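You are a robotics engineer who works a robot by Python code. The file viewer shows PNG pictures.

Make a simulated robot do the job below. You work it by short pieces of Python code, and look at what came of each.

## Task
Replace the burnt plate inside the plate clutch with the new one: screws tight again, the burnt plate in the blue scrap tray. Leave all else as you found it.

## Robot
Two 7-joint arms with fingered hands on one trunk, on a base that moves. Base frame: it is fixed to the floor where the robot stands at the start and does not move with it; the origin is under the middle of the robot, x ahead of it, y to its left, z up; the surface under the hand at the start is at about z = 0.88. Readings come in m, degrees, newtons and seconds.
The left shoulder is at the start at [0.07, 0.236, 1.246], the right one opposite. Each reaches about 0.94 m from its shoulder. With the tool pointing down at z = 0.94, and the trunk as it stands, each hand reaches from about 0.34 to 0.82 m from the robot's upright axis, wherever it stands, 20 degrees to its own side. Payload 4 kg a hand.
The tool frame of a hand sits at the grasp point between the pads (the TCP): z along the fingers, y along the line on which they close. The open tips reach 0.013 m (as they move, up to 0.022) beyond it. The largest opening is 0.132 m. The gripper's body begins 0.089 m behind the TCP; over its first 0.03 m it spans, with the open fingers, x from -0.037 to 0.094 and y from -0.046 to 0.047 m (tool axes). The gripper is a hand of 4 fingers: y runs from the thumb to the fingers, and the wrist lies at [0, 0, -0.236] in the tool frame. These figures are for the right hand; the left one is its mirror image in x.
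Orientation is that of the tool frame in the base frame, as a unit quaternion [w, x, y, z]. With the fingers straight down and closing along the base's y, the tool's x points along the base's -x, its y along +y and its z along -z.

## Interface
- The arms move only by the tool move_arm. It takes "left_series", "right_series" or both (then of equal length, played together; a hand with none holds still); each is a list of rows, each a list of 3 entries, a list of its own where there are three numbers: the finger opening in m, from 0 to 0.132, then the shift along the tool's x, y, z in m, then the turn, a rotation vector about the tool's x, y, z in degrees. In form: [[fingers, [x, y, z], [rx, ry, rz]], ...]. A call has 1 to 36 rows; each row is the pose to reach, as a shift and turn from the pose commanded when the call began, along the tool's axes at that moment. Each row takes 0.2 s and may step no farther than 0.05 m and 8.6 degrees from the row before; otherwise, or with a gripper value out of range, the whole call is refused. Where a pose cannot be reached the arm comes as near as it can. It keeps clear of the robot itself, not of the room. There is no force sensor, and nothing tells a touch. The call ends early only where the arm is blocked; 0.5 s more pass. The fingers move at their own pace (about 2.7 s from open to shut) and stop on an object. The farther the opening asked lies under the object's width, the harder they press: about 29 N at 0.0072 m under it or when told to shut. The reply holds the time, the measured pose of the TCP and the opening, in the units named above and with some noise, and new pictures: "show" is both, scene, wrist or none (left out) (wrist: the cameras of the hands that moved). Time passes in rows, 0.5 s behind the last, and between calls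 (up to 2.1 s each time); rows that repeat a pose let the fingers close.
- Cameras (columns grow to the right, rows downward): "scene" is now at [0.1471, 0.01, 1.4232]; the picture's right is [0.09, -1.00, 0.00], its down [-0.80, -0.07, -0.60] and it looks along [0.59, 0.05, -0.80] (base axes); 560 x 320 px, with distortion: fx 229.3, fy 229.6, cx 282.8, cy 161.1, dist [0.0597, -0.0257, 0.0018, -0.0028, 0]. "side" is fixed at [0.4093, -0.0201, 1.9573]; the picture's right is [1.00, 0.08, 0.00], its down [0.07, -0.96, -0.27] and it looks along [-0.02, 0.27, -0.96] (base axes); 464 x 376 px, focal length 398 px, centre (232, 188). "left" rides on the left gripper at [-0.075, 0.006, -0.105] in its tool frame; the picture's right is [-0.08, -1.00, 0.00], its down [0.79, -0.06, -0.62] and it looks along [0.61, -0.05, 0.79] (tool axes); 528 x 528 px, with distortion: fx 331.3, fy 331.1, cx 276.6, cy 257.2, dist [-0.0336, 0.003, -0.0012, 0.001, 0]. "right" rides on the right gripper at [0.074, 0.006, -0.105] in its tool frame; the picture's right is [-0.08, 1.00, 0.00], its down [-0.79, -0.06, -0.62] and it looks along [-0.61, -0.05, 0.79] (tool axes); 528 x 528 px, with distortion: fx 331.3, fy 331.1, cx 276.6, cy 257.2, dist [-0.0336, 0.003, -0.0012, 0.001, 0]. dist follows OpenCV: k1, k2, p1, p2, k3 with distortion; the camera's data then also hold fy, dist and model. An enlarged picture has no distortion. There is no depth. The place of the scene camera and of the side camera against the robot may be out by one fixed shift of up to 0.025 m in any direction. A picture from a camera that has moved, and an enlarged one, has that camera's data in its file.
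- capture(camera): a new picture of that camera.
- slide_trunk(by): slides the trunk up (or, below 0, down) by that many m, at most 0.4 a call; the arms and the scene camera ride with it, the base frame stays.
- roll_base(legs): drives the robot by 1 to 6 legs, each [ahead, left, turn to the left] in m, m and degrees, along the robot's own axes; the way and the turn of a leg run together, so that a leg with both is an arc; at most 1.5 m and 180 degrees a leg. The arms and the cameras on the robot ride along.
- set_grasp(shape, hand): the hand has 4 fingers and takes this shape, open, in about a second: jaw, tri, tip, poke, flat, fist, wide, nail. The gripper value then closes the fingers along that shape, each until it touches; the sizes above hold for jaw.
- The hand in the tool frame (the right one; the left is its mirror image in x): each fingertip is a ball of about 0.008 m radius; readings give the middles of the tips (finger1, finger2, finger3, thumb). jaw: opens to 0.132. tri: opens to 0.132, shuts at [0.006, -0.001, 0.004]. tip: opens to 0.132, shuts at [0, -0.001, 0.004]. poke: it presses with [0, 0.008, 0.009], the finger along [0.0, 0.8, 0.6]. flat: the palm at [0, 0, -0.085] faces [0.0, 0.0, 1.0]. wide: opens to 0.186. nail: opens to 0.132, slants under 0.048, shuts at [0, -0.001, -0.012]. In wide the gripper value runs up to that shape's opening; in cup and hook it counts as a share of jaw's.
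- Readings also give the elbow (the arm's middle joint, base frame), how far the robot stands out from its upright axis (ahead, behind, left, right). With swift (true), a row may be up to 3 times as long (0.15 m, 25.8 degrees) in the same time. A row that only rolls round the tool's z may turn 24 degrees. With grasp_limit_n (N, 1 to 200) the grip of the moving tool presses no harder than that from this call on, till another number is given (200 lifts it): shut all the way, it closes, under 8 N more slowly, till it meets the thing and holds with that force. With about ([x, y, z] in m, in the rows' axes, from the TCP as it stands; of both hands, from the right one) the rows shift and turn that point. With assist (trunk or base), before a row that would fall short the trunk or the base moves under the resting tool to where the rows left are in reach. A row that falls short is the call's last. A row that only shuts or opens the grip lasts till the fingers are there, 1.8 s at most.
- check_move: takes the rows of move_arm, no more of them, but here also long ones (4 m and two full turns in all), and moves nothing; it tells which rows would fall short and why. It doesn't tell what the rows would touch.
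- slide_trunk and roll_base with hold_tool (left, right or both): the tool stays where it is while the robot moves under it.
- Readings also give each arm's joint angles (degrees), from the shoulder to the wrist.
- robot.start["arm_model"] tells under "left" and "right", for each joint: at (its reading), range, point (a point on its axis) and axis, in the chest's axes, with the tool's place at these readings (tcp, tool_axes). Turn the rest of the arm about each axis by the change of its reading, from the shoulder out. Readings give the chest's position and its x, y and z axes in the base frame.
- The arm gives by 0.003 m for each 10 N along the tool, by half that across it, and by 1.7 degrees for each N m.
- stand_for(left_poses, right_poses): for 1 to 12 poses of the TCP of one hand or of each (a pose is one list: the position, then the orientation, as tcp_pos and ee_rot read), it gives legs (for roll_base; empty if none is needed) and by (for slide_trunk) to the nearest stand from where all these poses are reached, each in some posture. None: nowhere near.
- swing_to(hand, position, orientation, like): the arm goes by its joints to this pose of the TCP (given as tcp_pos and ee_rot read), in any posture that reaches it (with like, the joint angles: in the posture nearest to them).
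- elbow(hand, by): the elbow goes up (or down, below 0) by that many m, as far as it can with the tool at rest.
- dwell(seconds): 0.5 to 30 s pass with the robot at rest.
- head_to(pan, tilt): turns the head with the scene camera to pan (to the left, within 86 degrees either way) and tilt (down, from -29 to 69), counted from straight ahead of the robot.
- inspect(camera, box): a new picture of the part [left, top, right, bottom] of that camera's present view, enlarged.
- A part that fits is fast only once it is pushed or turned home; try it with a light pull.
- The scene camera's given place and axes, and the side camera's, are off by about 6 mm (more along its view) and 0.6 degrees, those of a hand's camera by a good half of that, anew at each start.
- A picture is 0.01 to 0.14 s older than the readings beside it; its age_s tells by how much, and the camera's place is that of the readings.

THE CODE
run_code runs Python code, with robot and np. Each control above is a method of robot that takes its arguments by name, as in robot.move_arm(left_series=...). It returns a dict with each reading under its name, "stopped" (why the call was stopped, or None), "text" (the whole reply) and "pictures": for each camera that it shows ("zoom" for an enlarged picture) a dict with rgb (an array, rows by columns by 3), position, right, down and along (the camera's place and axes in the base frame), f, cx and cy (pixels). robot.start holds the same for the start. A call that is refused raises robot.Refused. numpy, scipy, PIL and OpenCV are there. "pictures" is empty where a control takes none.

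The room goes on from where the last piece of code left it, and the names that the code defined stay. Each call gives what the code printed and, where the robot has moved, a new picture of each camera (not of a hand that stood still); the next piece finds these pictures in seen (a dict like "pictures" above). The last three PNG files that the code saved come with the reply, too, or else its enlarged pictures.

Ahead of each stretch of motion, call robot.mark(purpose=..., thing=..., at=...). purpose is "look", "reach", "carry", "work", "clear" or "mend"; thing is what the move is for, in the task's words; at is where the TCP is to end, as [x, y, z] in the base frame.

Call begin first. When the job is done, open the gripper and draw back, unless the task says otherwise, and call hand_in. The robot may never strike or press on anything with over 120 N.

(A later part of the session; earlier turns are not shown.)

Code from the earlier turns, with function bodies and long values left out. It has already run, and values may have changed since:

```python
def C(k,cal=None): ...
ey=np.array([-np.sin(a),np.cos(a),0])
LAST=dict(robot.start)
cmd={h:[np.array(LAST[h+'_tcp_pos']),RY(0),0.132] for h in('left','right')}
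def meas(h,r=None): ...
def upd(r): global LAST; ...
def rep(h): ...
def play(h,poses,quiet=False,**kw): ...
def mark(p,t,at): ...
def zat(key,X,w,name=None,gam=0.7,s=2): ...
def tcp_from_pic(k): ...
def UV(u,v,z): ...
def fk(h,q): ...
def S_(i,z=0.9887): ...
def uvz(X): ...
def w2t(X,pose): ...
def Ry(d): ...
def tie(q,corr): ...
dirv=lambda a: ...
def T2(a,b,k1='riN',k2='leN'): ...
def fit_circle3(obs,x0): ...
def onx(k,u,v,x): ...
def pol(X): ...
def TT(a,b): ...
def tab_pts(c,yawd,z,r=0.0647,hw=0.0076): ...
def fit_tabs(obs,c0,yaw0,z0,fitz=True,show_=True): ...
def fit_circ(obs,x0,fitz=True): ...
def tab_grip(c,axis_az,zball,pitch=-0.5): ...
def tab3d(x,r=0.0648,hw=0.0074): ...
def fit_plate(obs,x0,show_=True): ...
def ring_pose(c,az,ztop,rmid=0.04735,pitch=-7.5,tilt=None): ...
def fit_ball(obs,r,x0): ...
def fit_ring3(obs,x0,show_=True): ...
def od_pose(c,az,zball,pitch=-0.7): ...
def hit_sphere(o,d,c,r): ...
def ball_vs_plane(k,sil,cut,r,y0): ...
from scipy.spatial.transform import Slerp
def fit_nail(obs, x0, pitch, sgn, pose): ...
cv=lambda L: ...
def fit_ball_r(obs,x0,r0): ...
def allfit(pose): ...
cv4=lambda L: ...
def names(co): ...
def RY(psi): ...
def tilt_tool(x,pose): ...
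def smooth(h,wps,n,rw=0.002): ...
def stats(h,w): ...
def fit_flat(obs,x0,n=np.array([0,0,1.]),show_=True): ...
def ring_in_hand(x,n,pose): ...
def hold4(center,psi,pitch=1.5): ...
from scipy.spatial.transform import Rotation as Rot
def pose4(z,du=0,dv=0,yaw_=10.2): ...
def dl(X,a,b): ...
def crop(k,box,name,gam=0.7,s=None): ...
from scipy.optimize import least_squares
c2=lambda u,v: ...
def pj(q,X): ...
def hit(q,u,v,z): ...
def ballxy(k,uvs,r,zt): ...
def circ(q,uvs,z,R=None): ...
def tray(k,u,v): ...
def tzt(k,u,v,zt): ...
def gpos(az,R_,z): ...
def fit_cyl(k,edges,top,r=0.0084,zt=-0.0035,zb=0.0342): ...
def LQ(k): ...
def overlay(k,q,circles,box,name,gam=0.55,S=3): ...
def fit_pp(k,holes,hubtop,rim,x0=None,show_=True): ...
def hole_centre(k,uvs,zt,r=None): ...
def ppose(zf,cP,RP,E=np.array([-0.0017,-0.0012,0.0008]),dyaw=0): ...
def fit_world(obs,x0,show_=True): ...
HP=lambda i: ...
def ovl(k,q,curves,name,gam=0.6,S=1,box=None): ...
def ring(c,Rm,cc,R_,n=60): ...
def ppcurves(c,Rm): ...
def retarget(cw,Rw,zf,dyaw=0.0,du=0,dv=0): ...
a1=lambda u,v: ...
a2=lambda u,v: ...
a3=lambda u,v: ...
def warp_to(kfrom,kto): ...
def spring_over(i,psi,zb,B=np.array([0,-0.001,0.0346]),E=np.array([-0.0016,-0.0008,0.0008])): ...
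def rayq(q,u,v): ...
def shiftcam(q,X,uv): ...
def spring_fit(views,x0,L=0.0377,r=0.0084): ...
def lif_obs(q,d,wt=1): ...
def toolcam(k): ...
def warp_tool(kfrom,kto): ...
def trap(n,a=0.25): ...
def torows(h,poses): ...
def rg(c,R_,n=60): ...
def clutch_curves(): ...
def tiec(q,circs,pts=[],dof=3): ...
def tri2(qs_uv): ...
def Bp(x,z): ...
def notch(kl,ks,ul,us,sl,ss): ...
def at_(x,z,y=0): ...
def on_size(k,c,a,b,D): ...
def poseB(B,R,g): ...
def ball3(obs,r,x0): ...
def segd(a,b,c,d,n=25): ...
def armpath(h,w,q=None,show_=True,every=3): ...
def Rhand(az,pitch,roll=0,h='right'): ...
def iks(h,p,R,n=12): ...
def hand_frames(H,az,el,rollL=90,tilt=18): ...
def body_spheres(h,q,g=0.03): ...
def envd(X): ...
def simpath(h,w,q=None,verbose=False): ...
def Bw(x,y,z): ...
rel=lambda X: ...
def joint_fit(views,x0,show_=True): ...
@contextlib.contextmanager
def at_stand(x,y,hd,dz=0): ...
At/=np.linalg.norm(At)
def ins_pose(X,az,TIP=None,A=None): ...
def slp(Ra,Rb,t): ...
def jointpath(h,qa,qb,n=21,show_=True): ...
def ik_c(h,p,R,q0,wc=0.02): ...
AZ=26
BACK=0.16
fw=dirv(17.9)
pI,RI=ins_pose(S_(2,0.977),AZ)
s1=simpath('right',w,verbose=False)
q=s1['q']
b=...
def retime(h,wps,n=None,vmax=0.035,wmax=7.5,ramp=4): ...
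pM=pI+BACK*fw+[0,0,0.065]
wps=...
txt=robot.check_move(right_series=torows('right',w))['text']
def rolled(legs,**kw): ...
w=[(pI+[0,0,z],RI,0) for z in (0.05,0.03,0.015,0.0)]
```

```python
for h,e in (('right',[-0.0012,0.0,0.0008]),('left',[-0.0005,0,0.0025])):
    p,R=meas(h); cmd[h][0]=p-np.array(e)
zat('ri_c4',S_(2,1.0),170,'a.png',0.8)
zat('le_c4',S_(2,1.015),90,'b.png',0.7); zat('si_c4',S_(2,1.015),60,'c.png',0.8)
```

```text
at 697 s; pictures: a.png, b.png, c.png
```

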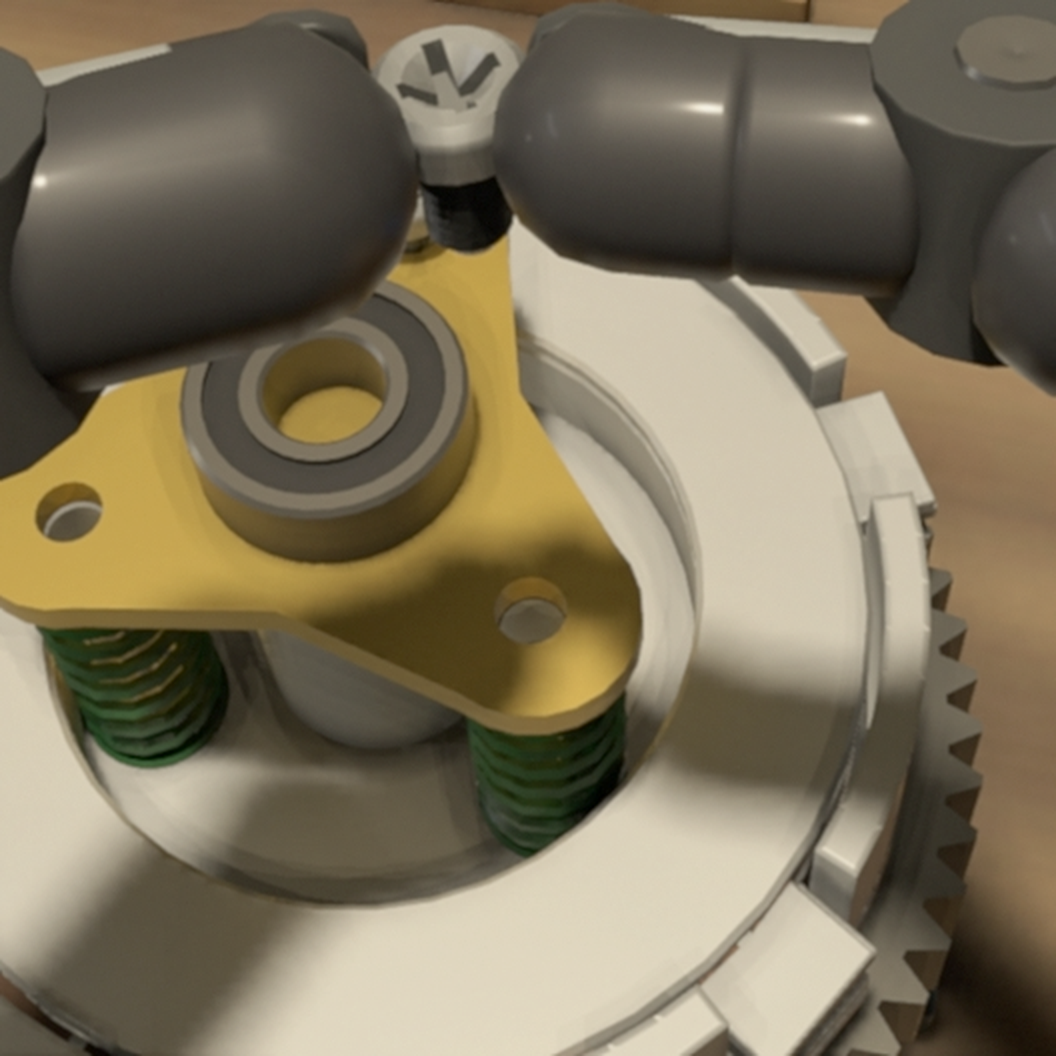

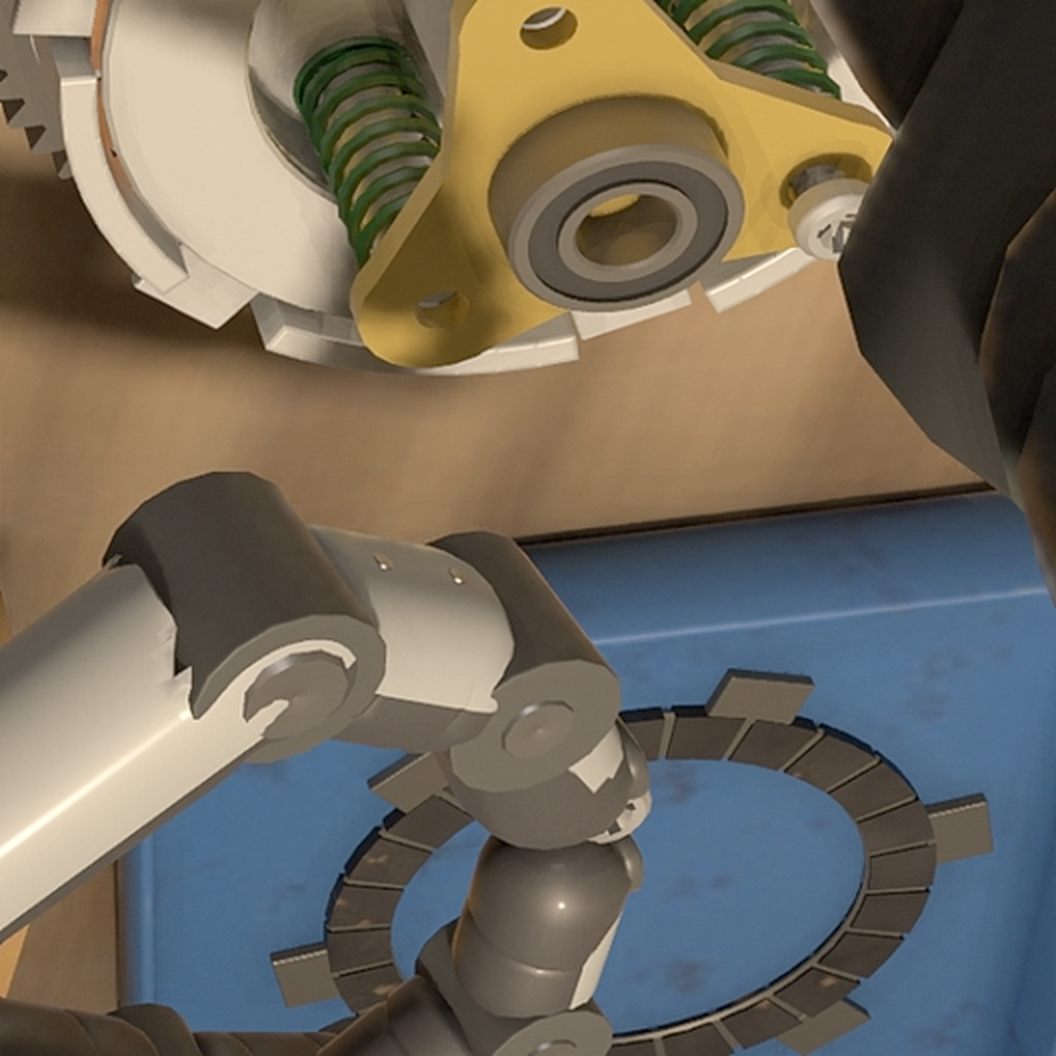

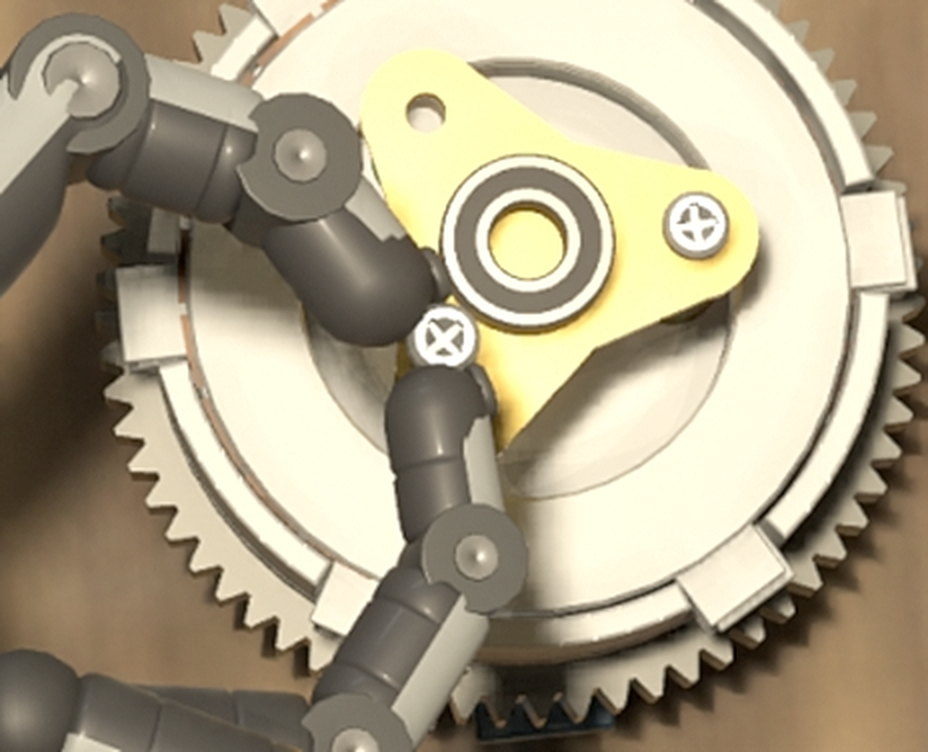

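```python
LO=-0.0003*ey
HH={i:S_(i,0.9793)+LO for i in range(3)}; BT=UV(0,0,0.9893)+LO
def tie3(q,corr,w3=0.0):
    p0=np.array(q['position'])
    def mk(x): return dict(q,position=p0+x[0]*q['right']+x[1]*q['down']+x[2]*q['along'])
    s=least_squares(lambda x:np.r_[np.concatenate([pj(mk(x),X)-[u,v] for X,u,v in corr]),x[2]*w3],np.zeros(3),x_scale=1e-3)
    print('tie3 mm',(s.x*1000).round(2),s.fun.round(1)); return mk(s.x)
k='ri_c4'
qr=tie3(C(k),[(HH[2],530,611),(HH[1],69,512),(BT,324,398)])
qs=tie(C('si_c4'),[(HH[1],426,111),(BT,528,241),(S_(0,0.9887),696,224)])
ql=tie(C('le_c4'),[(HH[1],549,27),(BT,627,228),(HH[2],442,308)])
top,e=tri2([(qr,451,76),(qs,443,338)]); print('top',uvz(top).round(2),e,'left pred',pj(ql,top))
pose=tcp_from_pic(k); pose=(pose[0]+qr['position']-C(k)['position'],pose[1]); print('in tool',(w2t(top,pose)*1000).round(1))
def shank_dir(qr,top,sil,az0=0):
    # sil: points on the silhouette of the shank's sides ('s') and of its last full ring ('e')
    def ax(x): a=np.array([x[0],x[1],-1.]); return a/np.linalg.norm(a)
    def f(x):
        a=ax(x); r=[]
        for kind,u,v in sil:
            o,d=rayq(qr,u,v); d=d/np.linalg.norm(d)
            if kind=='s': n=np.cross(d,a); n/=np.linalg.norm(n); r.append((abs((top-o)@n)-0.003)*1000)
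            else:
                c=top+SE*a; X=o+d*((c-o)@a)/(d@a); r.append((np.linalg.norm(X-c)-0.003)*1000)
        return r
    s=least_squares(f,[0,0],x_scale=0.05); print('shank res',np.round(s.fun,2)); return ax(s.x)
SE=0.0143
a=shank_dir(qr,top,[('s',424,205),('s',511,205),('e',468,252),('e',440,243),('e',498,240)])
print('axis',a,'fwd tilt',np.degrees(a@dirv(AZ)),'left tilt',np.degrees(a@dirv(AZ+90)),'tool',pose[1].T@a)
tip=top+0.0155*a; print('tip',uvz(tip).round(2),'hole',uvz(HH[2]).round(2))
# the same silhouette model on the picture taken at the pick-up, where the axis was known
q2=toolcam('ri_c2'); t2=tzt('ri_c2',486,566,-0.0046)
for SE in (0.0135,0.0143,0.015):
    c=t2+SE*At; print(SE,max(pj(q2,c+0.003*(np.cos(t)*np.cross(At,[0,1,0])+np.sin(t)*np.array([0,1,0])))[1] for t in np.linspace(0,6.28,60)),'seen 801')
```

```text
tie3 mm [ 1.25  1.51 -2.08] [-1.6  2.2  2.7  4.1 -1.  -6.2 -0. ]
tie mm [-0.1   0.54] [-0.1  2.8 -0.1 -0.9  0.2 -1.8]
tie mm [-0.4   1.16] [-1.1 -1.5  0.6  2.1  0.6 -0.6]
top [ -18.1  -23.9 1061.1] [array([-3. , -0.2]), array([0.4, 1.2])] left pred [609.0519 828.0162]
in tool [ 1.  -2.5 -4.7]
shank res [-0.15 -0.14  0.09 -0.05 -0.05]
axis [ 0.021  -0.0102 -0.9997] fwd tilt 0.8237119211702316 left tilt -1.0501101633233874 tool [-0.9698  0.0161  0.2433]
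tip [ -17.8  -24.1 1045.6] hole [-13.4 -23.6 979.3]
0.0135 807.0871123628758 seen 801
0.0143 817.3034387600837 seen 801
0.015 826.1657460794725 seen 801
at 697 s; pictures: none, as the robot has not moved
```

```python
qb=C('ri_b8'); pb=tcp_from_pic('ri_b8'); Xs_=pb[0]+pb[1]@on_size('ri_b8',(466,446),(340,455),(593,437),0.011)
for nm,(u,v),R_ in (('ring outer',(484,607),0.003),('tip face near',(488,650),0.0021)):
    o,d=rayq(qb,u,v); ts=np.linspace(0.08,0.16,8000); Xq=o+ts[:,None]*d/np.linalg.norm(d); rr=np.hypot(*(Xq[:,:2]-Xs_[:2]).T); i=np.argmax(rr<R_); print(nm,(Xq[i,2]-Xs_[2])*1000+4.4)
SE=0.0133
a=shank_dir(qr,top,[('s',424,205),('s',511,205),('e',468,252),('e',440,243),('e',498,240)])
ft,lt=np.degrees(a@dirv(AZ)),np.degrees(a@dirv(AZ+90)); print('fwd tilt',ft,'left tilt',lt)
def put(top,a,ztip,frac=0.7,dx=np.zeros(3)):
    pc,Rc,g=cmd['right']
    D=Rot.from_rotvec(frac*np.cross(a,[0,0,-1.])).as_matrix(); tip=top+0.0155*a
    X=np.array([*HOLE_T[:2],ztip])+dx
    return X+D@(pc-tip),D@Rc,g
HOLE_T=HH[2]
tg=put(top,a,0.9818)
w=retime('right',[(tg[0]+[0,0,0.02],tg[1],0),tg],vmax=0.012,ramp=3)
stats('right',w); print(simpath('right',w)); txt=robot.check_move(right_series=torows('right',w))['text']; print(txt[:200])
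```

```text
ring outer 14.071071573379987
tip face near 15.59205291393499
shank res [-0.17 -0.17  0.11 -0.07 -0.05]
fwd tilt -2.898685871418298 left tilt -1.4532462258011922
rows 9 max step 0.0107 max turn 0.55 max horiz acc 0.02
{'q': array([ 111.,  -16., -147.,  113.,  -84.,  -69.,  -28.]), 'e': np.float64(1.9), 'dq': 6, 'marg': 0, 'elbow': array([ 0.25, -0.05,  1.34]), 'cl': {'red': (np.float64(0.059), 0), 'block': (np.float64(0.049), 8), 'clutch': (np.float64(0.018), 8)}}
right hand would fall short: row 6, 7, 8, 9 (row 6: joint 3, 5 at its end (1 is at the shoulder); short by 0.009 m and 1.0 degrees; another posture of the arm reaches the last pose; with assist the ro
at 697 s; pictures: scene, side
```

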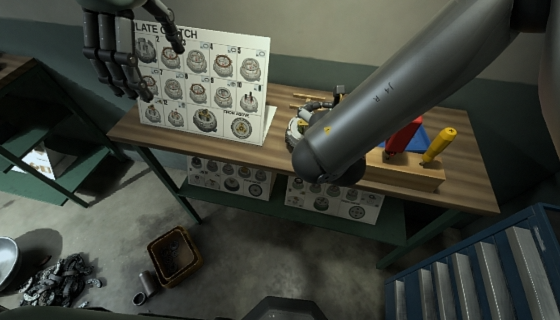

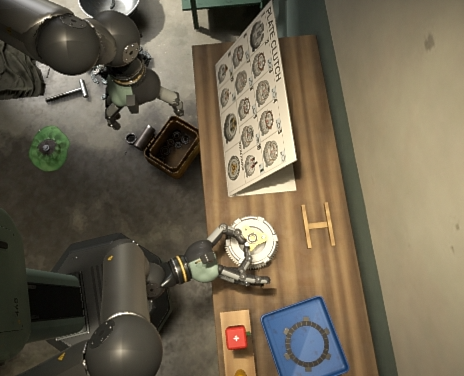

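```python
mark('carry','screw',tg[0])
r=robot.elbow(hand='right',by=-0.10); upd(r); rep('right'); print(r['right_elbow'],r['stopped'])
SE=0.0139
a=shank_dir(qr,top,[('s',424,205),('s',511,205),('e',468,252),('e',440,243),('e',498,240)])
print('tilts',np.degrees(a@dirv(AZ)),np.degrees(a@dirv(AZ+90)))
tg=put(top,a,0.9820)
w=retime('right',[(tg[0]+[0,0,0.02],tg[1],0),tg],vmax=0.012,ramp=3)
print(simpath('right',w)); txt=robot.check_move(right_series=torows('right',w+[(tg[0]-[0,0,0.008],tg[1],0)]))['text']; print(txt[:200])
if txt.startswith('every'):
    r=play('right',w)
    zat('ri_c5',S_(2,0.985),170,'a.png',0.8)
    zat('le_c5',S_(2,0.985),70,'b.png',0.7); zat('si_c5',UV(0,0,0.985),50,'c.png',0.8)
```

```text
right t 697.9 pos [0.4331 0.1103 1.0569] yaw -154.1 err mm [-1.1 -0.2  0.9] rot err [-0.01 -0.05 -0.58] gap 0.0034 stopped None
   tips [[0.0231, 0.0874, -0.001], [0.0004, 0.0075, -0.0112], [-0.0234, 0.0873, -0.0021], [-0.0003, -0.0143, -0.0131]] j [118.5, -6.5, -135.5, 121.6, -85.4, -64.5, -38.1] chest [-0.1497, -0.0478, 1.2441]
[0.2637, -0.0946, 1.3893] None
shank res [-0.16 -0.15  0.1  -0.06 -0.05]
tilts -0.5583729546946624 -1.1997174953062044
{'q': array([ 109.,  -11., -143.,  114.,  -84.,  -70.,  -34.]), 'e': np.float64(0.0), 'dq': 5, 'marg': 0, 'elbow': array([ 0.27, -0.07,  1.33]), 'cl': {'red': (np.float64(0.059), 0), 'block': (np.float64(0.047), 8), 'clutch': (np.float64(0.019), 7)}}
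every row is in reach
right fingertips at the last pose, as now bent (base frame): [[0.481, 0.035, 1.007], [0.433, 0.099, 0.988], [0.471, 0.031, 0.962], [0.421, 0.118, 0.988]]
right t 700.7 pos [0.4394 0.1134 0.9927] yaw -154.1 err mm [0.5964 1.6118 0.3094] rot err [-0.03 -0.02 -0.6 ] gap 0.0034 stopped None
   tips [[0.0231, 0.0874, -0.001], [0.0004, 0.0075, -0.0112], [-0.0234, 0.0873, -0.0021], [-0.0003, -0.0143, -0.0131]] j [111.4, -16.5, -146.5, 114.5, -85.7, -66.7, -26.0] chest [-0.1496, -0.0467, 1.2457]
at 701 s; pictures: scene, right, side, a.png, b.png, c.png
```

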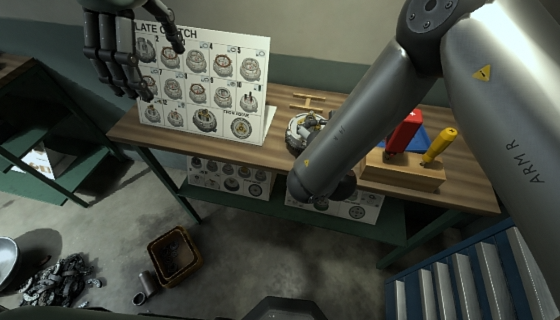

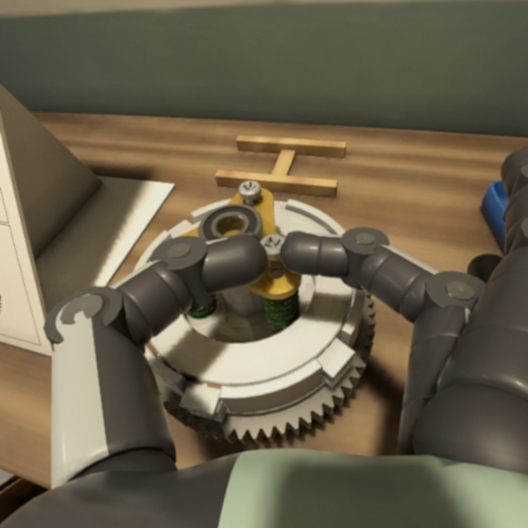

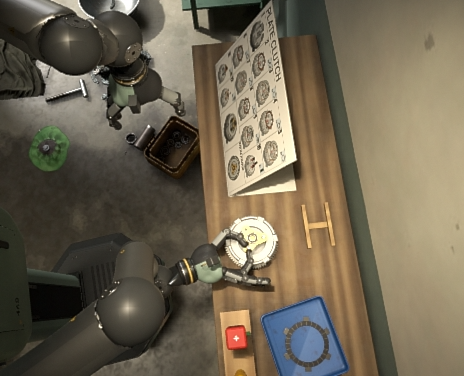

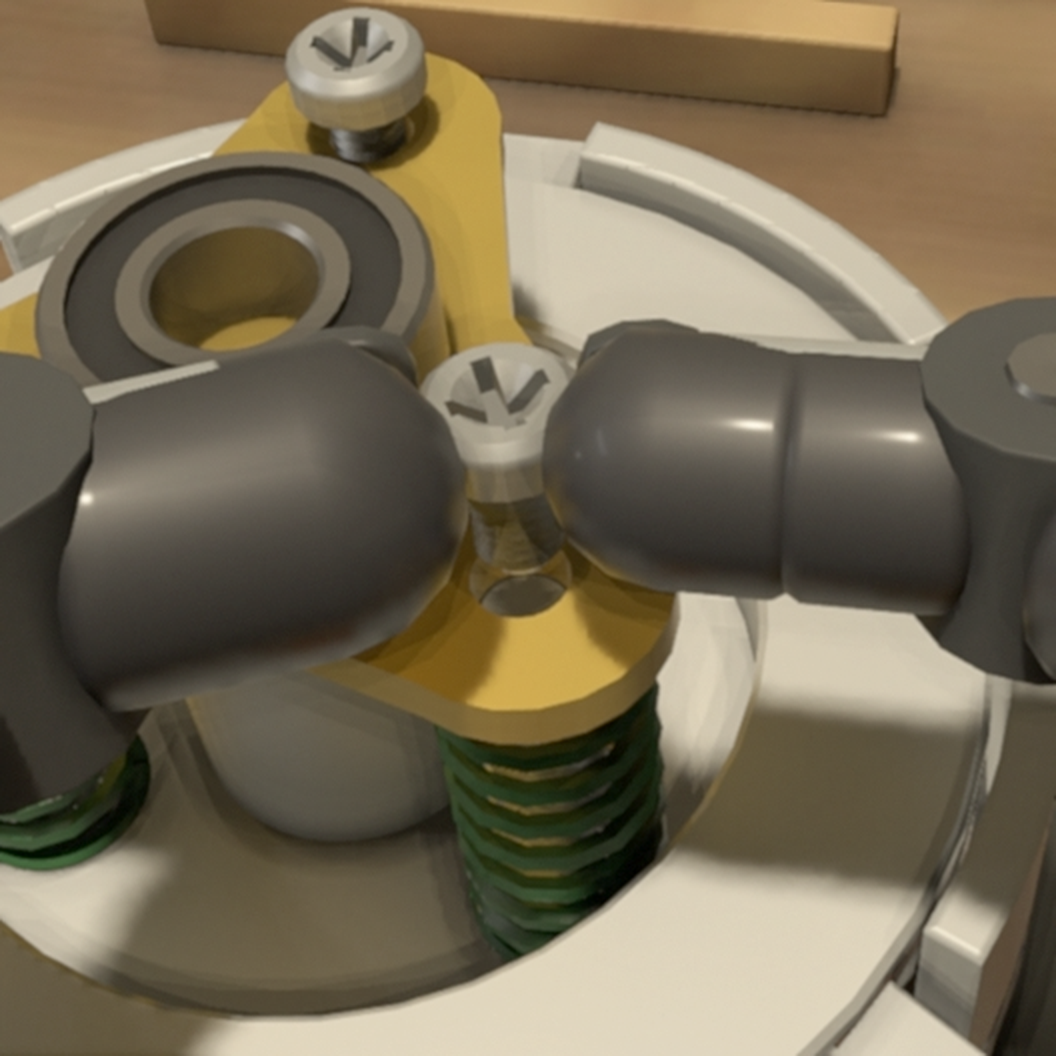

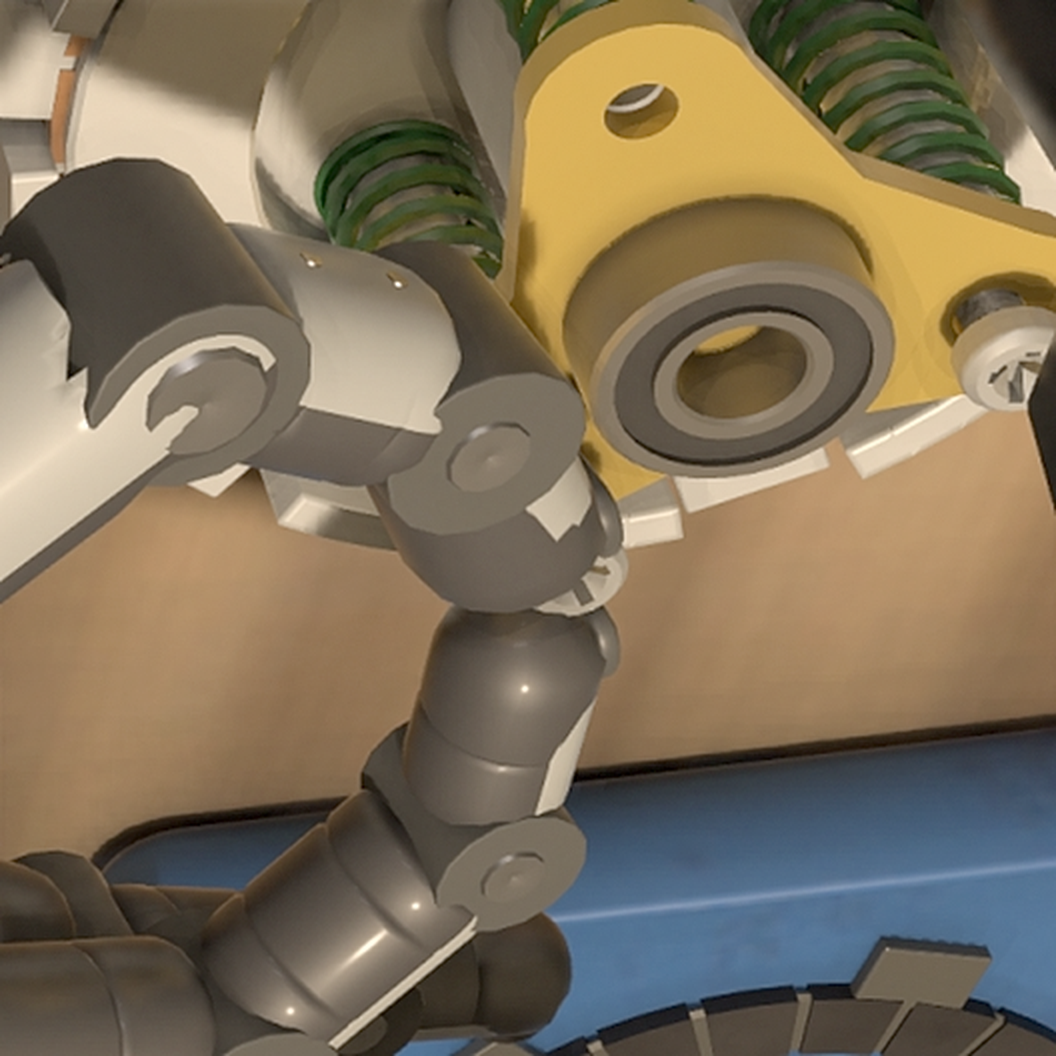

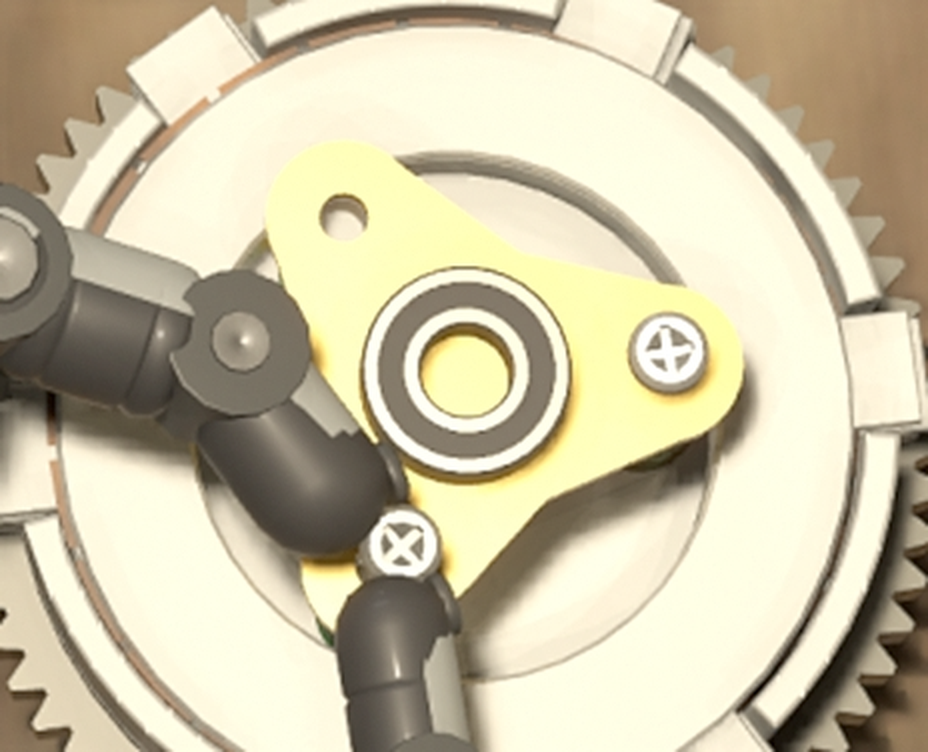

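```python
k='ri_c5'
qr=tie3(C(k),[(HH[2],520,580),(S_(0,0.9887),355,49),(BT,234,283)])
qs=tie(C('si_c5'),[(HH[1],343,217),(BT,467,371),(S_(0,0.9887),668,351)])
top,e=tri2([(qr,500,395),(qs,402,544)]); print('top',uvz(top).round(2),e)
a=shank_dir(qr,top,[('s',473,525),('s',562,525),('e',518,573),('e',490,564),('e',548,561)])
print('tilts',np.degrees(a@dirv(AZ)),np.degrees(a@dirv(AZ+90)))
tip=top+0.0155*a; d=tip-HH[2]; print('tip',uvz(tip).round(2),'hole',uvz(HH[2]).round(2),'fwd',d@dirv(AZ)*1000,'left',d@dirv(AZ+90)*1000)
zat('ri_c6',S_(2,0.984),50,'a.png',0.8)
pc,Rc,g=cmd['right']
print(robot.check_move(right_series=torows('right',[(pc-[0,0,z],Rc,0) for z in (0.003,0.006,0.009)]))['text'][:300])
```

```text
tie3 mm [1.32 0.13 0.66] [ 0.5 -1.3 -2.6 -2.5  1.8  3.6  0. ]
tie mm [-0.08  0.39] [ 0.8  2.1 -0.9 -0.3  0.1 -1.8]
top [-11.1 -23.  995.1] [array([-2.1, -0. ]), array([0.3, 0.9])]
shank res [-0.09 -0.08  0.1  -0.06 -0.06]
tilts -1.2139932018214994 -0.3926606975654257
tip [-11.4 -23.2 979.6] hole [-13.4 -23.6 979.3] fwd 2.071290238868602 left -0.12488710635178847
every row is in reach
right fingertips at the last pose, as now bent (base frame): [[0.481, 0.035, 1.006], [0.433, 0.1, 0.987], [0.471, 0.031, 0.961], [0.422, 0.118, 0.987]]
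at 701 s; pictures: scene, side, a.png
```

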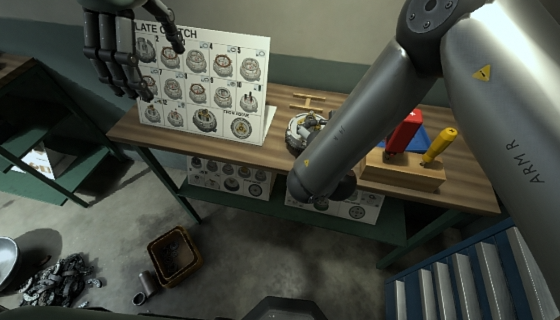

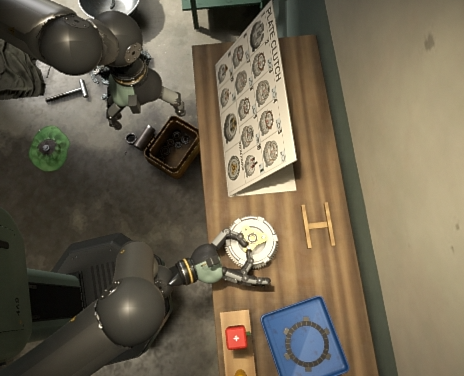

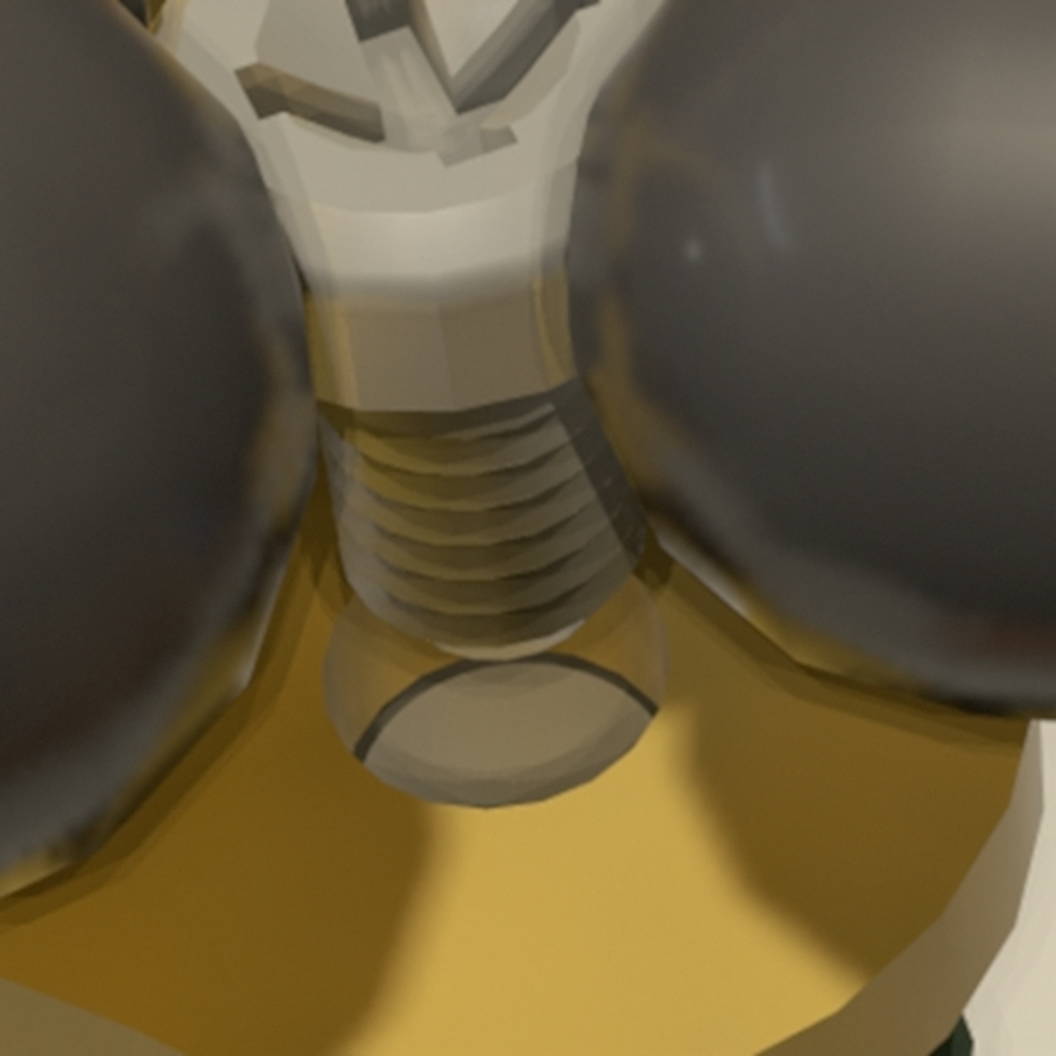

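```python
ql=tie(C('le_c5'),[(HH[1],641,110),(BT,742,370)])
o,d=rayq(qr,500,395); top2=o+d*(0.9969-o[2])/d[2]; print(uvz(top2))
cs=[(rg(top-[0,0,0.0012],0.0055,40),'red'),(rg(top2-[0,0,0.0012],0.0055,40),'cyan'),(rg(BT,0.014),'lime'),(rg(HH[1],0.0033,20),'lime'),(rg(S_(0,0.9875),0.0055,30),'lime')]
ovl('le_c5',ql,cs,'a.png',gam=0.8,S=2,box=(450,50,1056,700)); ovl('si_c5',qs,cs+[(rg(HH[2]+[0,0,0.0146],0.0055,30),'blue')],'b.png',gam=1.0,S=2,box=(280,170,760,640))
```

```text
tie mm [0.45 1.52] [-0.7 -2.2  0.7  2.3]
[-12.6 -23.7 996.9]
at 701 s; pictures: a.png, b.png
```

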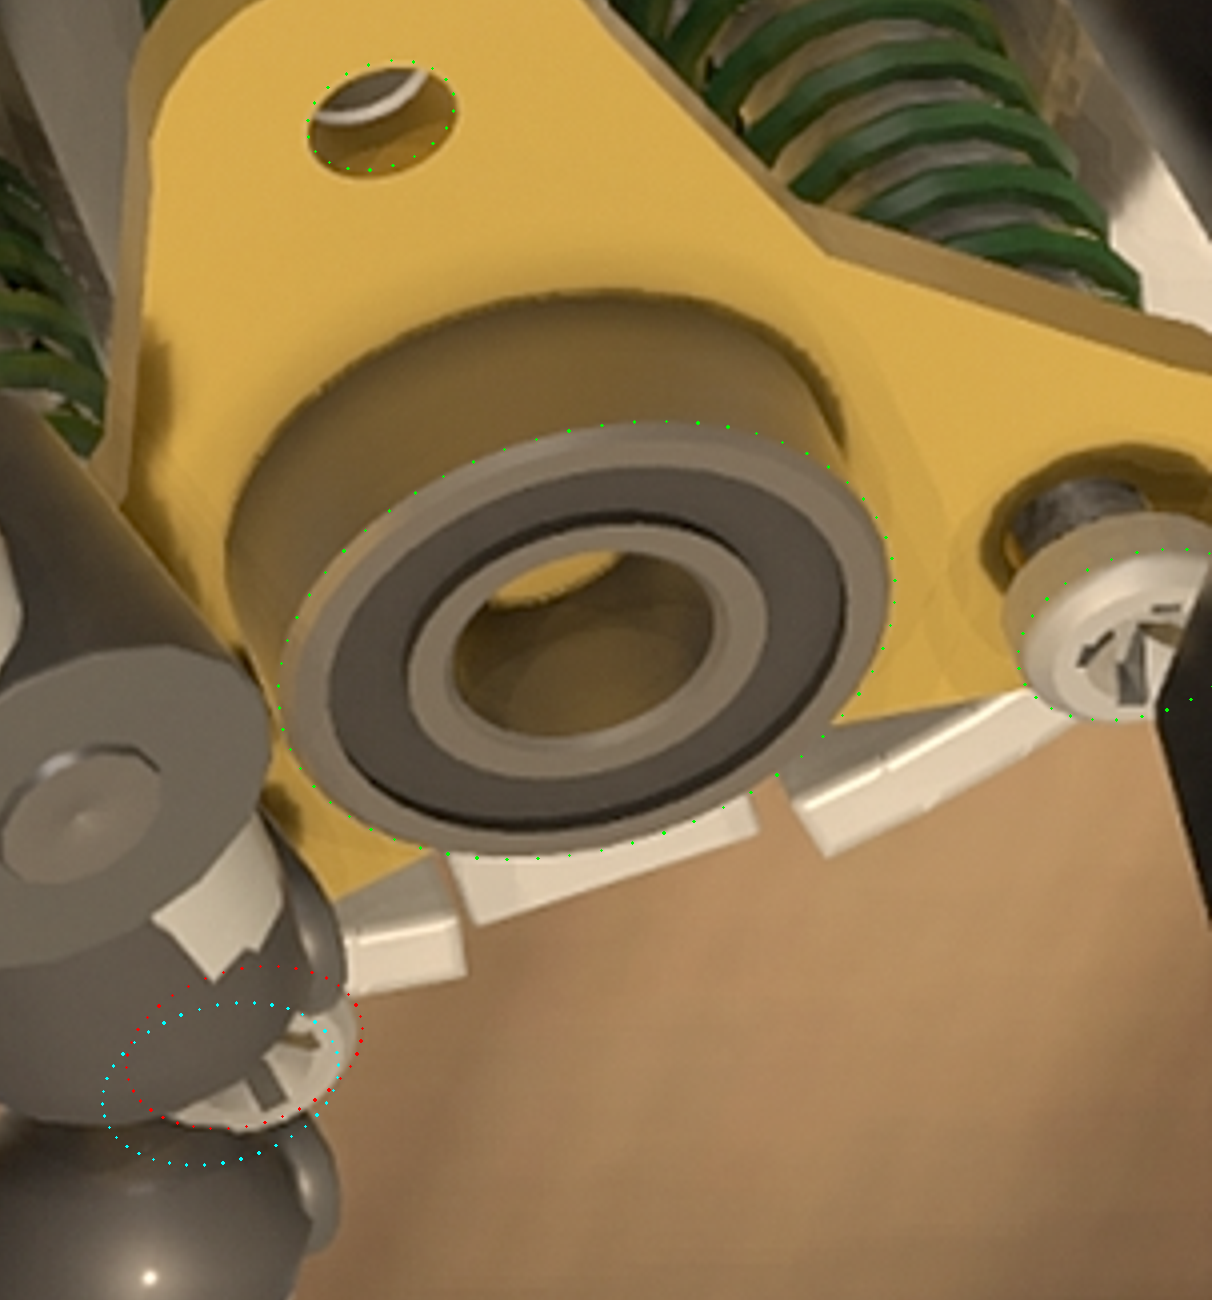

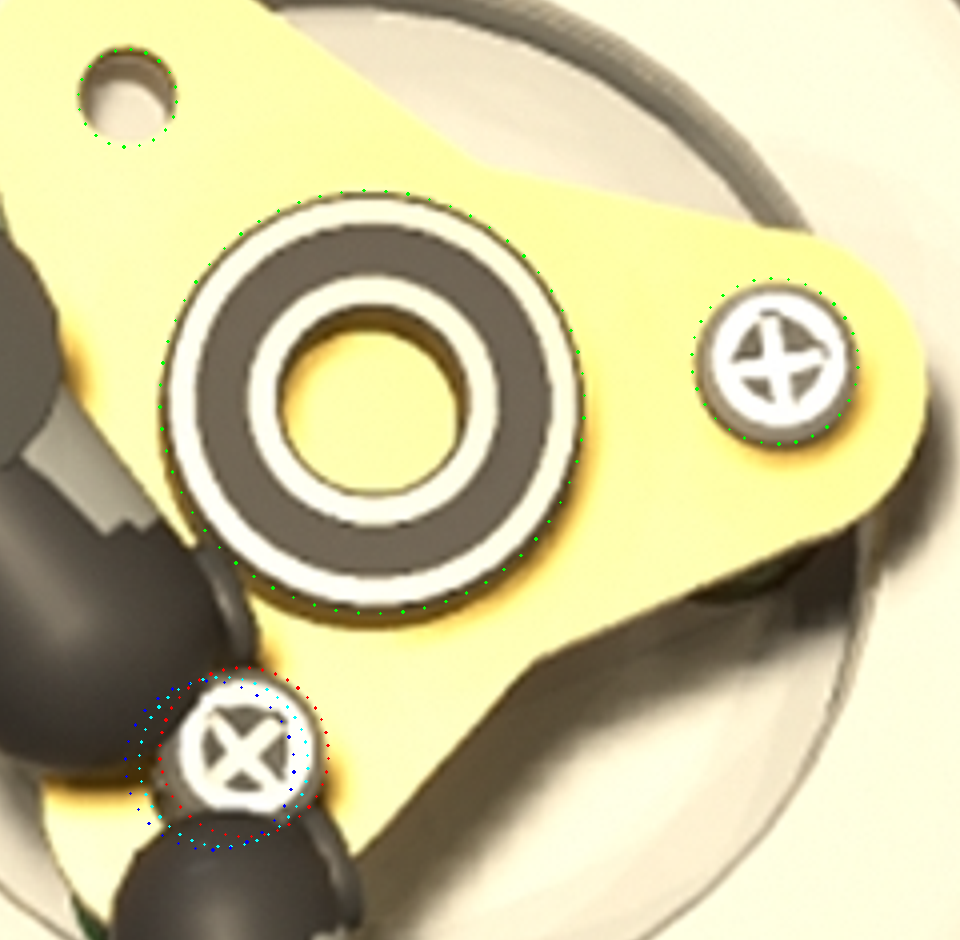

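```python
pc,Rc,g=cmd['right']
pt=pc-0.0019*dirv(AZ)+0.0001*dirv(AZ+90)
w=[(pc+(pt-pc)*0.5+[0,0,0.0005],Rc,0),(pt+[0,0,0.0004],Rc,0)]
mark('carry','screw',pt)
r=play('right',w)
zat('ri_c7',S_(2,0.985),170,'a.png',0.8); zat('si_c7',UV(0,0,0.985),50,'c.png',1.0)
```

```text
right t 701.7 pos [0.4377 0.111  0.9925] yaw -154.1 err mm [ 0.648  -0.0452 -0.2906] rot err [-0.03 -0.02 -0.6 ] gap 0.0034 stopped None
   tips [[0.0231, 0.0874, -0.001], [0.0004, 0.0075, -0.0112], [-0.0234, 0.0873, -0.0021], [-0.0003, -0.0143, -0.0131]] j [111.8, -17.4, -147.1, 114.8, -85.9, -66.2, -24.7] chest [-0.1496, -0.0467, 1.2457]
at 702 s; pictures: scene, side, a.png, c.png
```

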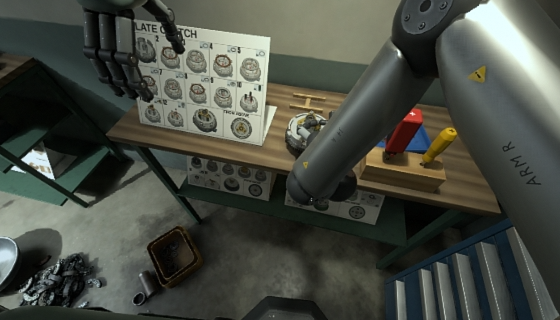

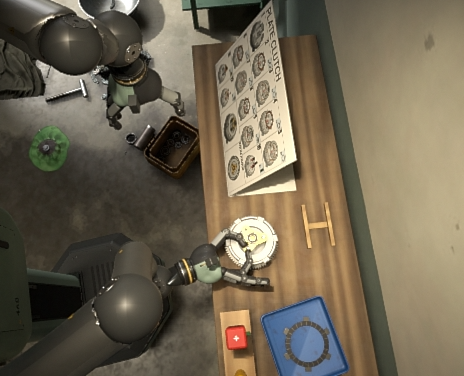

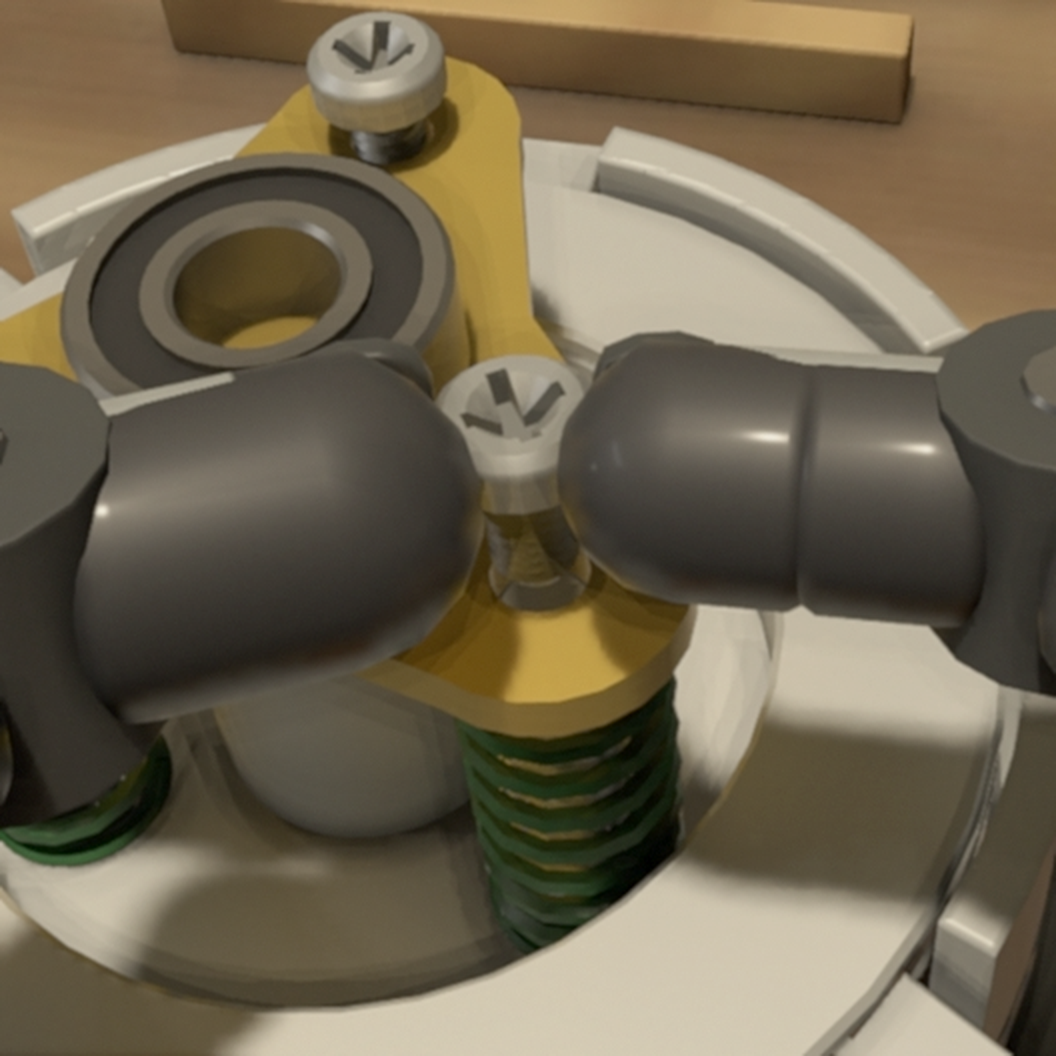

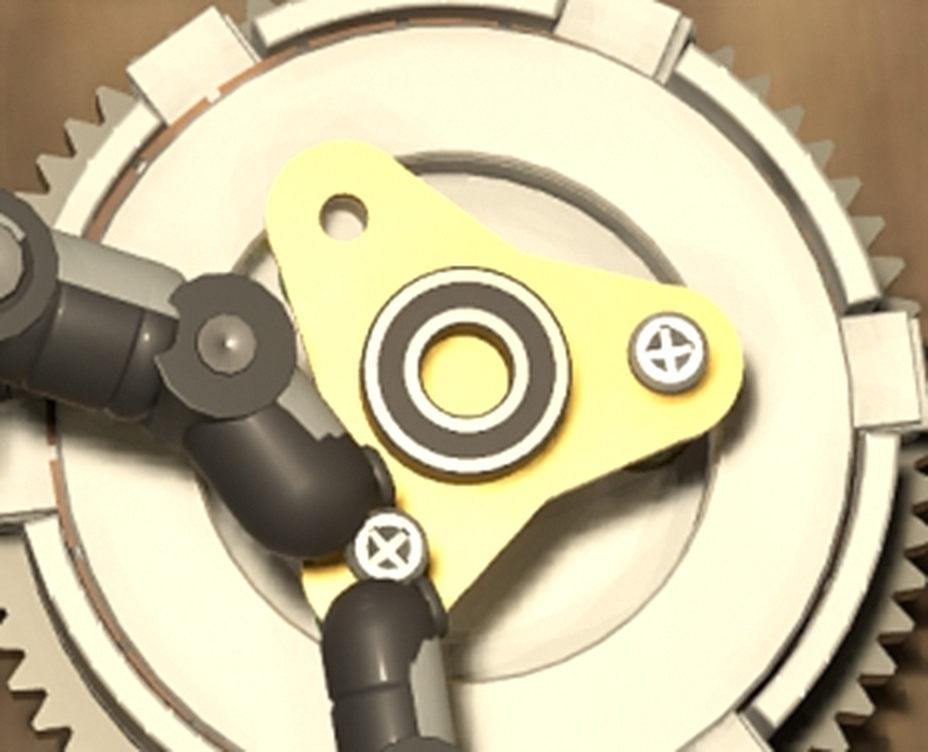

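```python
k='ri_c7'
qr=tie3(C(k),[(HH[2],539,576),(S_(0,0.9887),375,52),(BT,257,284)])
qs=tie(C('si_c7'),[(HH[1],343,217),(BT,467,371),(S_(0,0.9887),668,351)])
top,e=tri2([(qr,515,407),(qs,388,547)]); print('top',uvz(top).round(2),e)
a=shank_dir(qr,top,[('s',488,537),('s',577,537),('e',533,585),('e',505,576),('e',563,573)])
print('tilts',np.degrees(a@dirv(AZ)),np.degrees(a@dirv(AZ+90)))
tip=top+0.0155*a; d=tip-HH[2]; print('tip',uvz(tip).round(2),'fwd',d@dirv(AZ)*1000,'left',d@dirv(AZ+90)*1000)
pc,Rc,g=cmd['right']
print(robot.check_move(right_series=torows('right',[(pc-[0,0,z],Rc,0) for z in (0.002,0.004,0.006)]))['text'][:300])
```

```text
tie3 mm [0.08 0.36 0.15] [ 1.1 -1.4 -2.4 -1.6  1.   2.9  0. ]
tie mm [-0.08  0.39] [ 0.8  2.1 -0.9 -0.3  0.1 -1.8]
top [-13.  -23.3 995.8] [array([-2., -0.]), array([0.3, 0.9])]
shank res [-0.1  -0.08  0.1  -0.06 -0.06]
tilts -1.090244201571901 -0.25212528030038156
tip [-13.3 -23.4 980.4] fwd 0.20361613512612972 left 0.14641691685803251
every row is in reach
right fingertips at the last pose, as now bent (base frame): [[0.479, 0.034, 1.009], [0.431, 0.099, 0.99], [0.47, 0.03, 0.964], [0.42, 0.118, 0.991]]
at 702 s; pictures: scene, side
```

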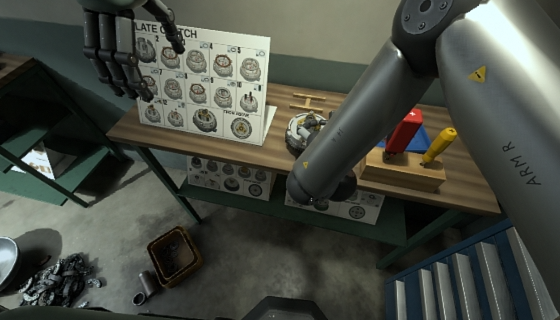

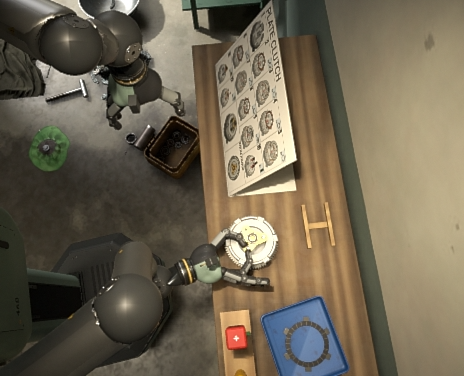

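```python
q=np.array(LAST['right_joint angles']); p,R,_=fk('right',q)
Jm=np.zeros((6,7))
for i in range(7):
    dq=np.zeros(7); dq[i]=0.1; p2,R2,_=fk('right',q+dq); Jm[:,i]=np.r_[(p2-p)*1000,Rot.from_matrix(R2@R.T).as_rotvec(degrees=True)]/0.1
want=np.array([0,0,-5.3,0,0,0.])
print('null',np.linalg.svd(Jm)[2][-1].round(2)); print('min norm',(np.linalg.pinv(Jm)@want).round(2))
for wr in (1,3,8):
    W=np.diag([1,1,1,wr,wr,wr]); fr=[0,1,3,5,6]; d=np.linalg.lstsq(W@Jm[:,fr],W@want,rcond=None)[0]; print(wr,(Jm[:,fr]@d-want).round(2))
```

```text
null [ 0.29 -0.56 -0.44  0.05  0.41  0.33  0.36]
min norm [-0.97 -0.33 -0.5  -0.67 -0.5  -0.31  0.64]
1 [ 0.02  0.01  0.01 -0.08  0.19  0.06]
3 [ 0.19  0.12  0.07 -0.07  0.16  0.05]
8 [ 0.7   0.42  0.24 -0.03  0.08  0.02]
at 702 s; pictures: none, as the robot has not moved
```

```python
pc,Rc,g=cmd['right']
w=[(pc-0.0002*dirv(AZ)*s-[0,0,0.0053*s],Rc,0) for s in (0.25,0.55,0.85,1)]
mark('carry','screw',w[-1][0])
r=play('right',w)
zat('ri_c8',S_(2,0.985),170,'a.png',0.8); zat('si_c8',UV(0,0,0.985),50,'c.png',1.0)
```

```text
right t 703.1 pos [0.4383 0.1115 0.9874] yaw -154.1 err mm [ 1.4277  0.5425 -0.0906] rot err [-0.32  0.5  -0.57] gap 0.0037 stopped None
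   tips [[0.0231, 0.0874, -0.001], [-0.0002, 0.0075, -0.0097], [-0.0234, 0.0873, -0.0021], [-0.0003, -0.0143, -0.0131]] j [110.7, -16.3, -146.8, 114.2, -84.5, -67.0, -27.3] chest [-0.1502, -0.0473, 1.2473]
at 703 s; pictures: scene, right, side, a.png, c.png
```

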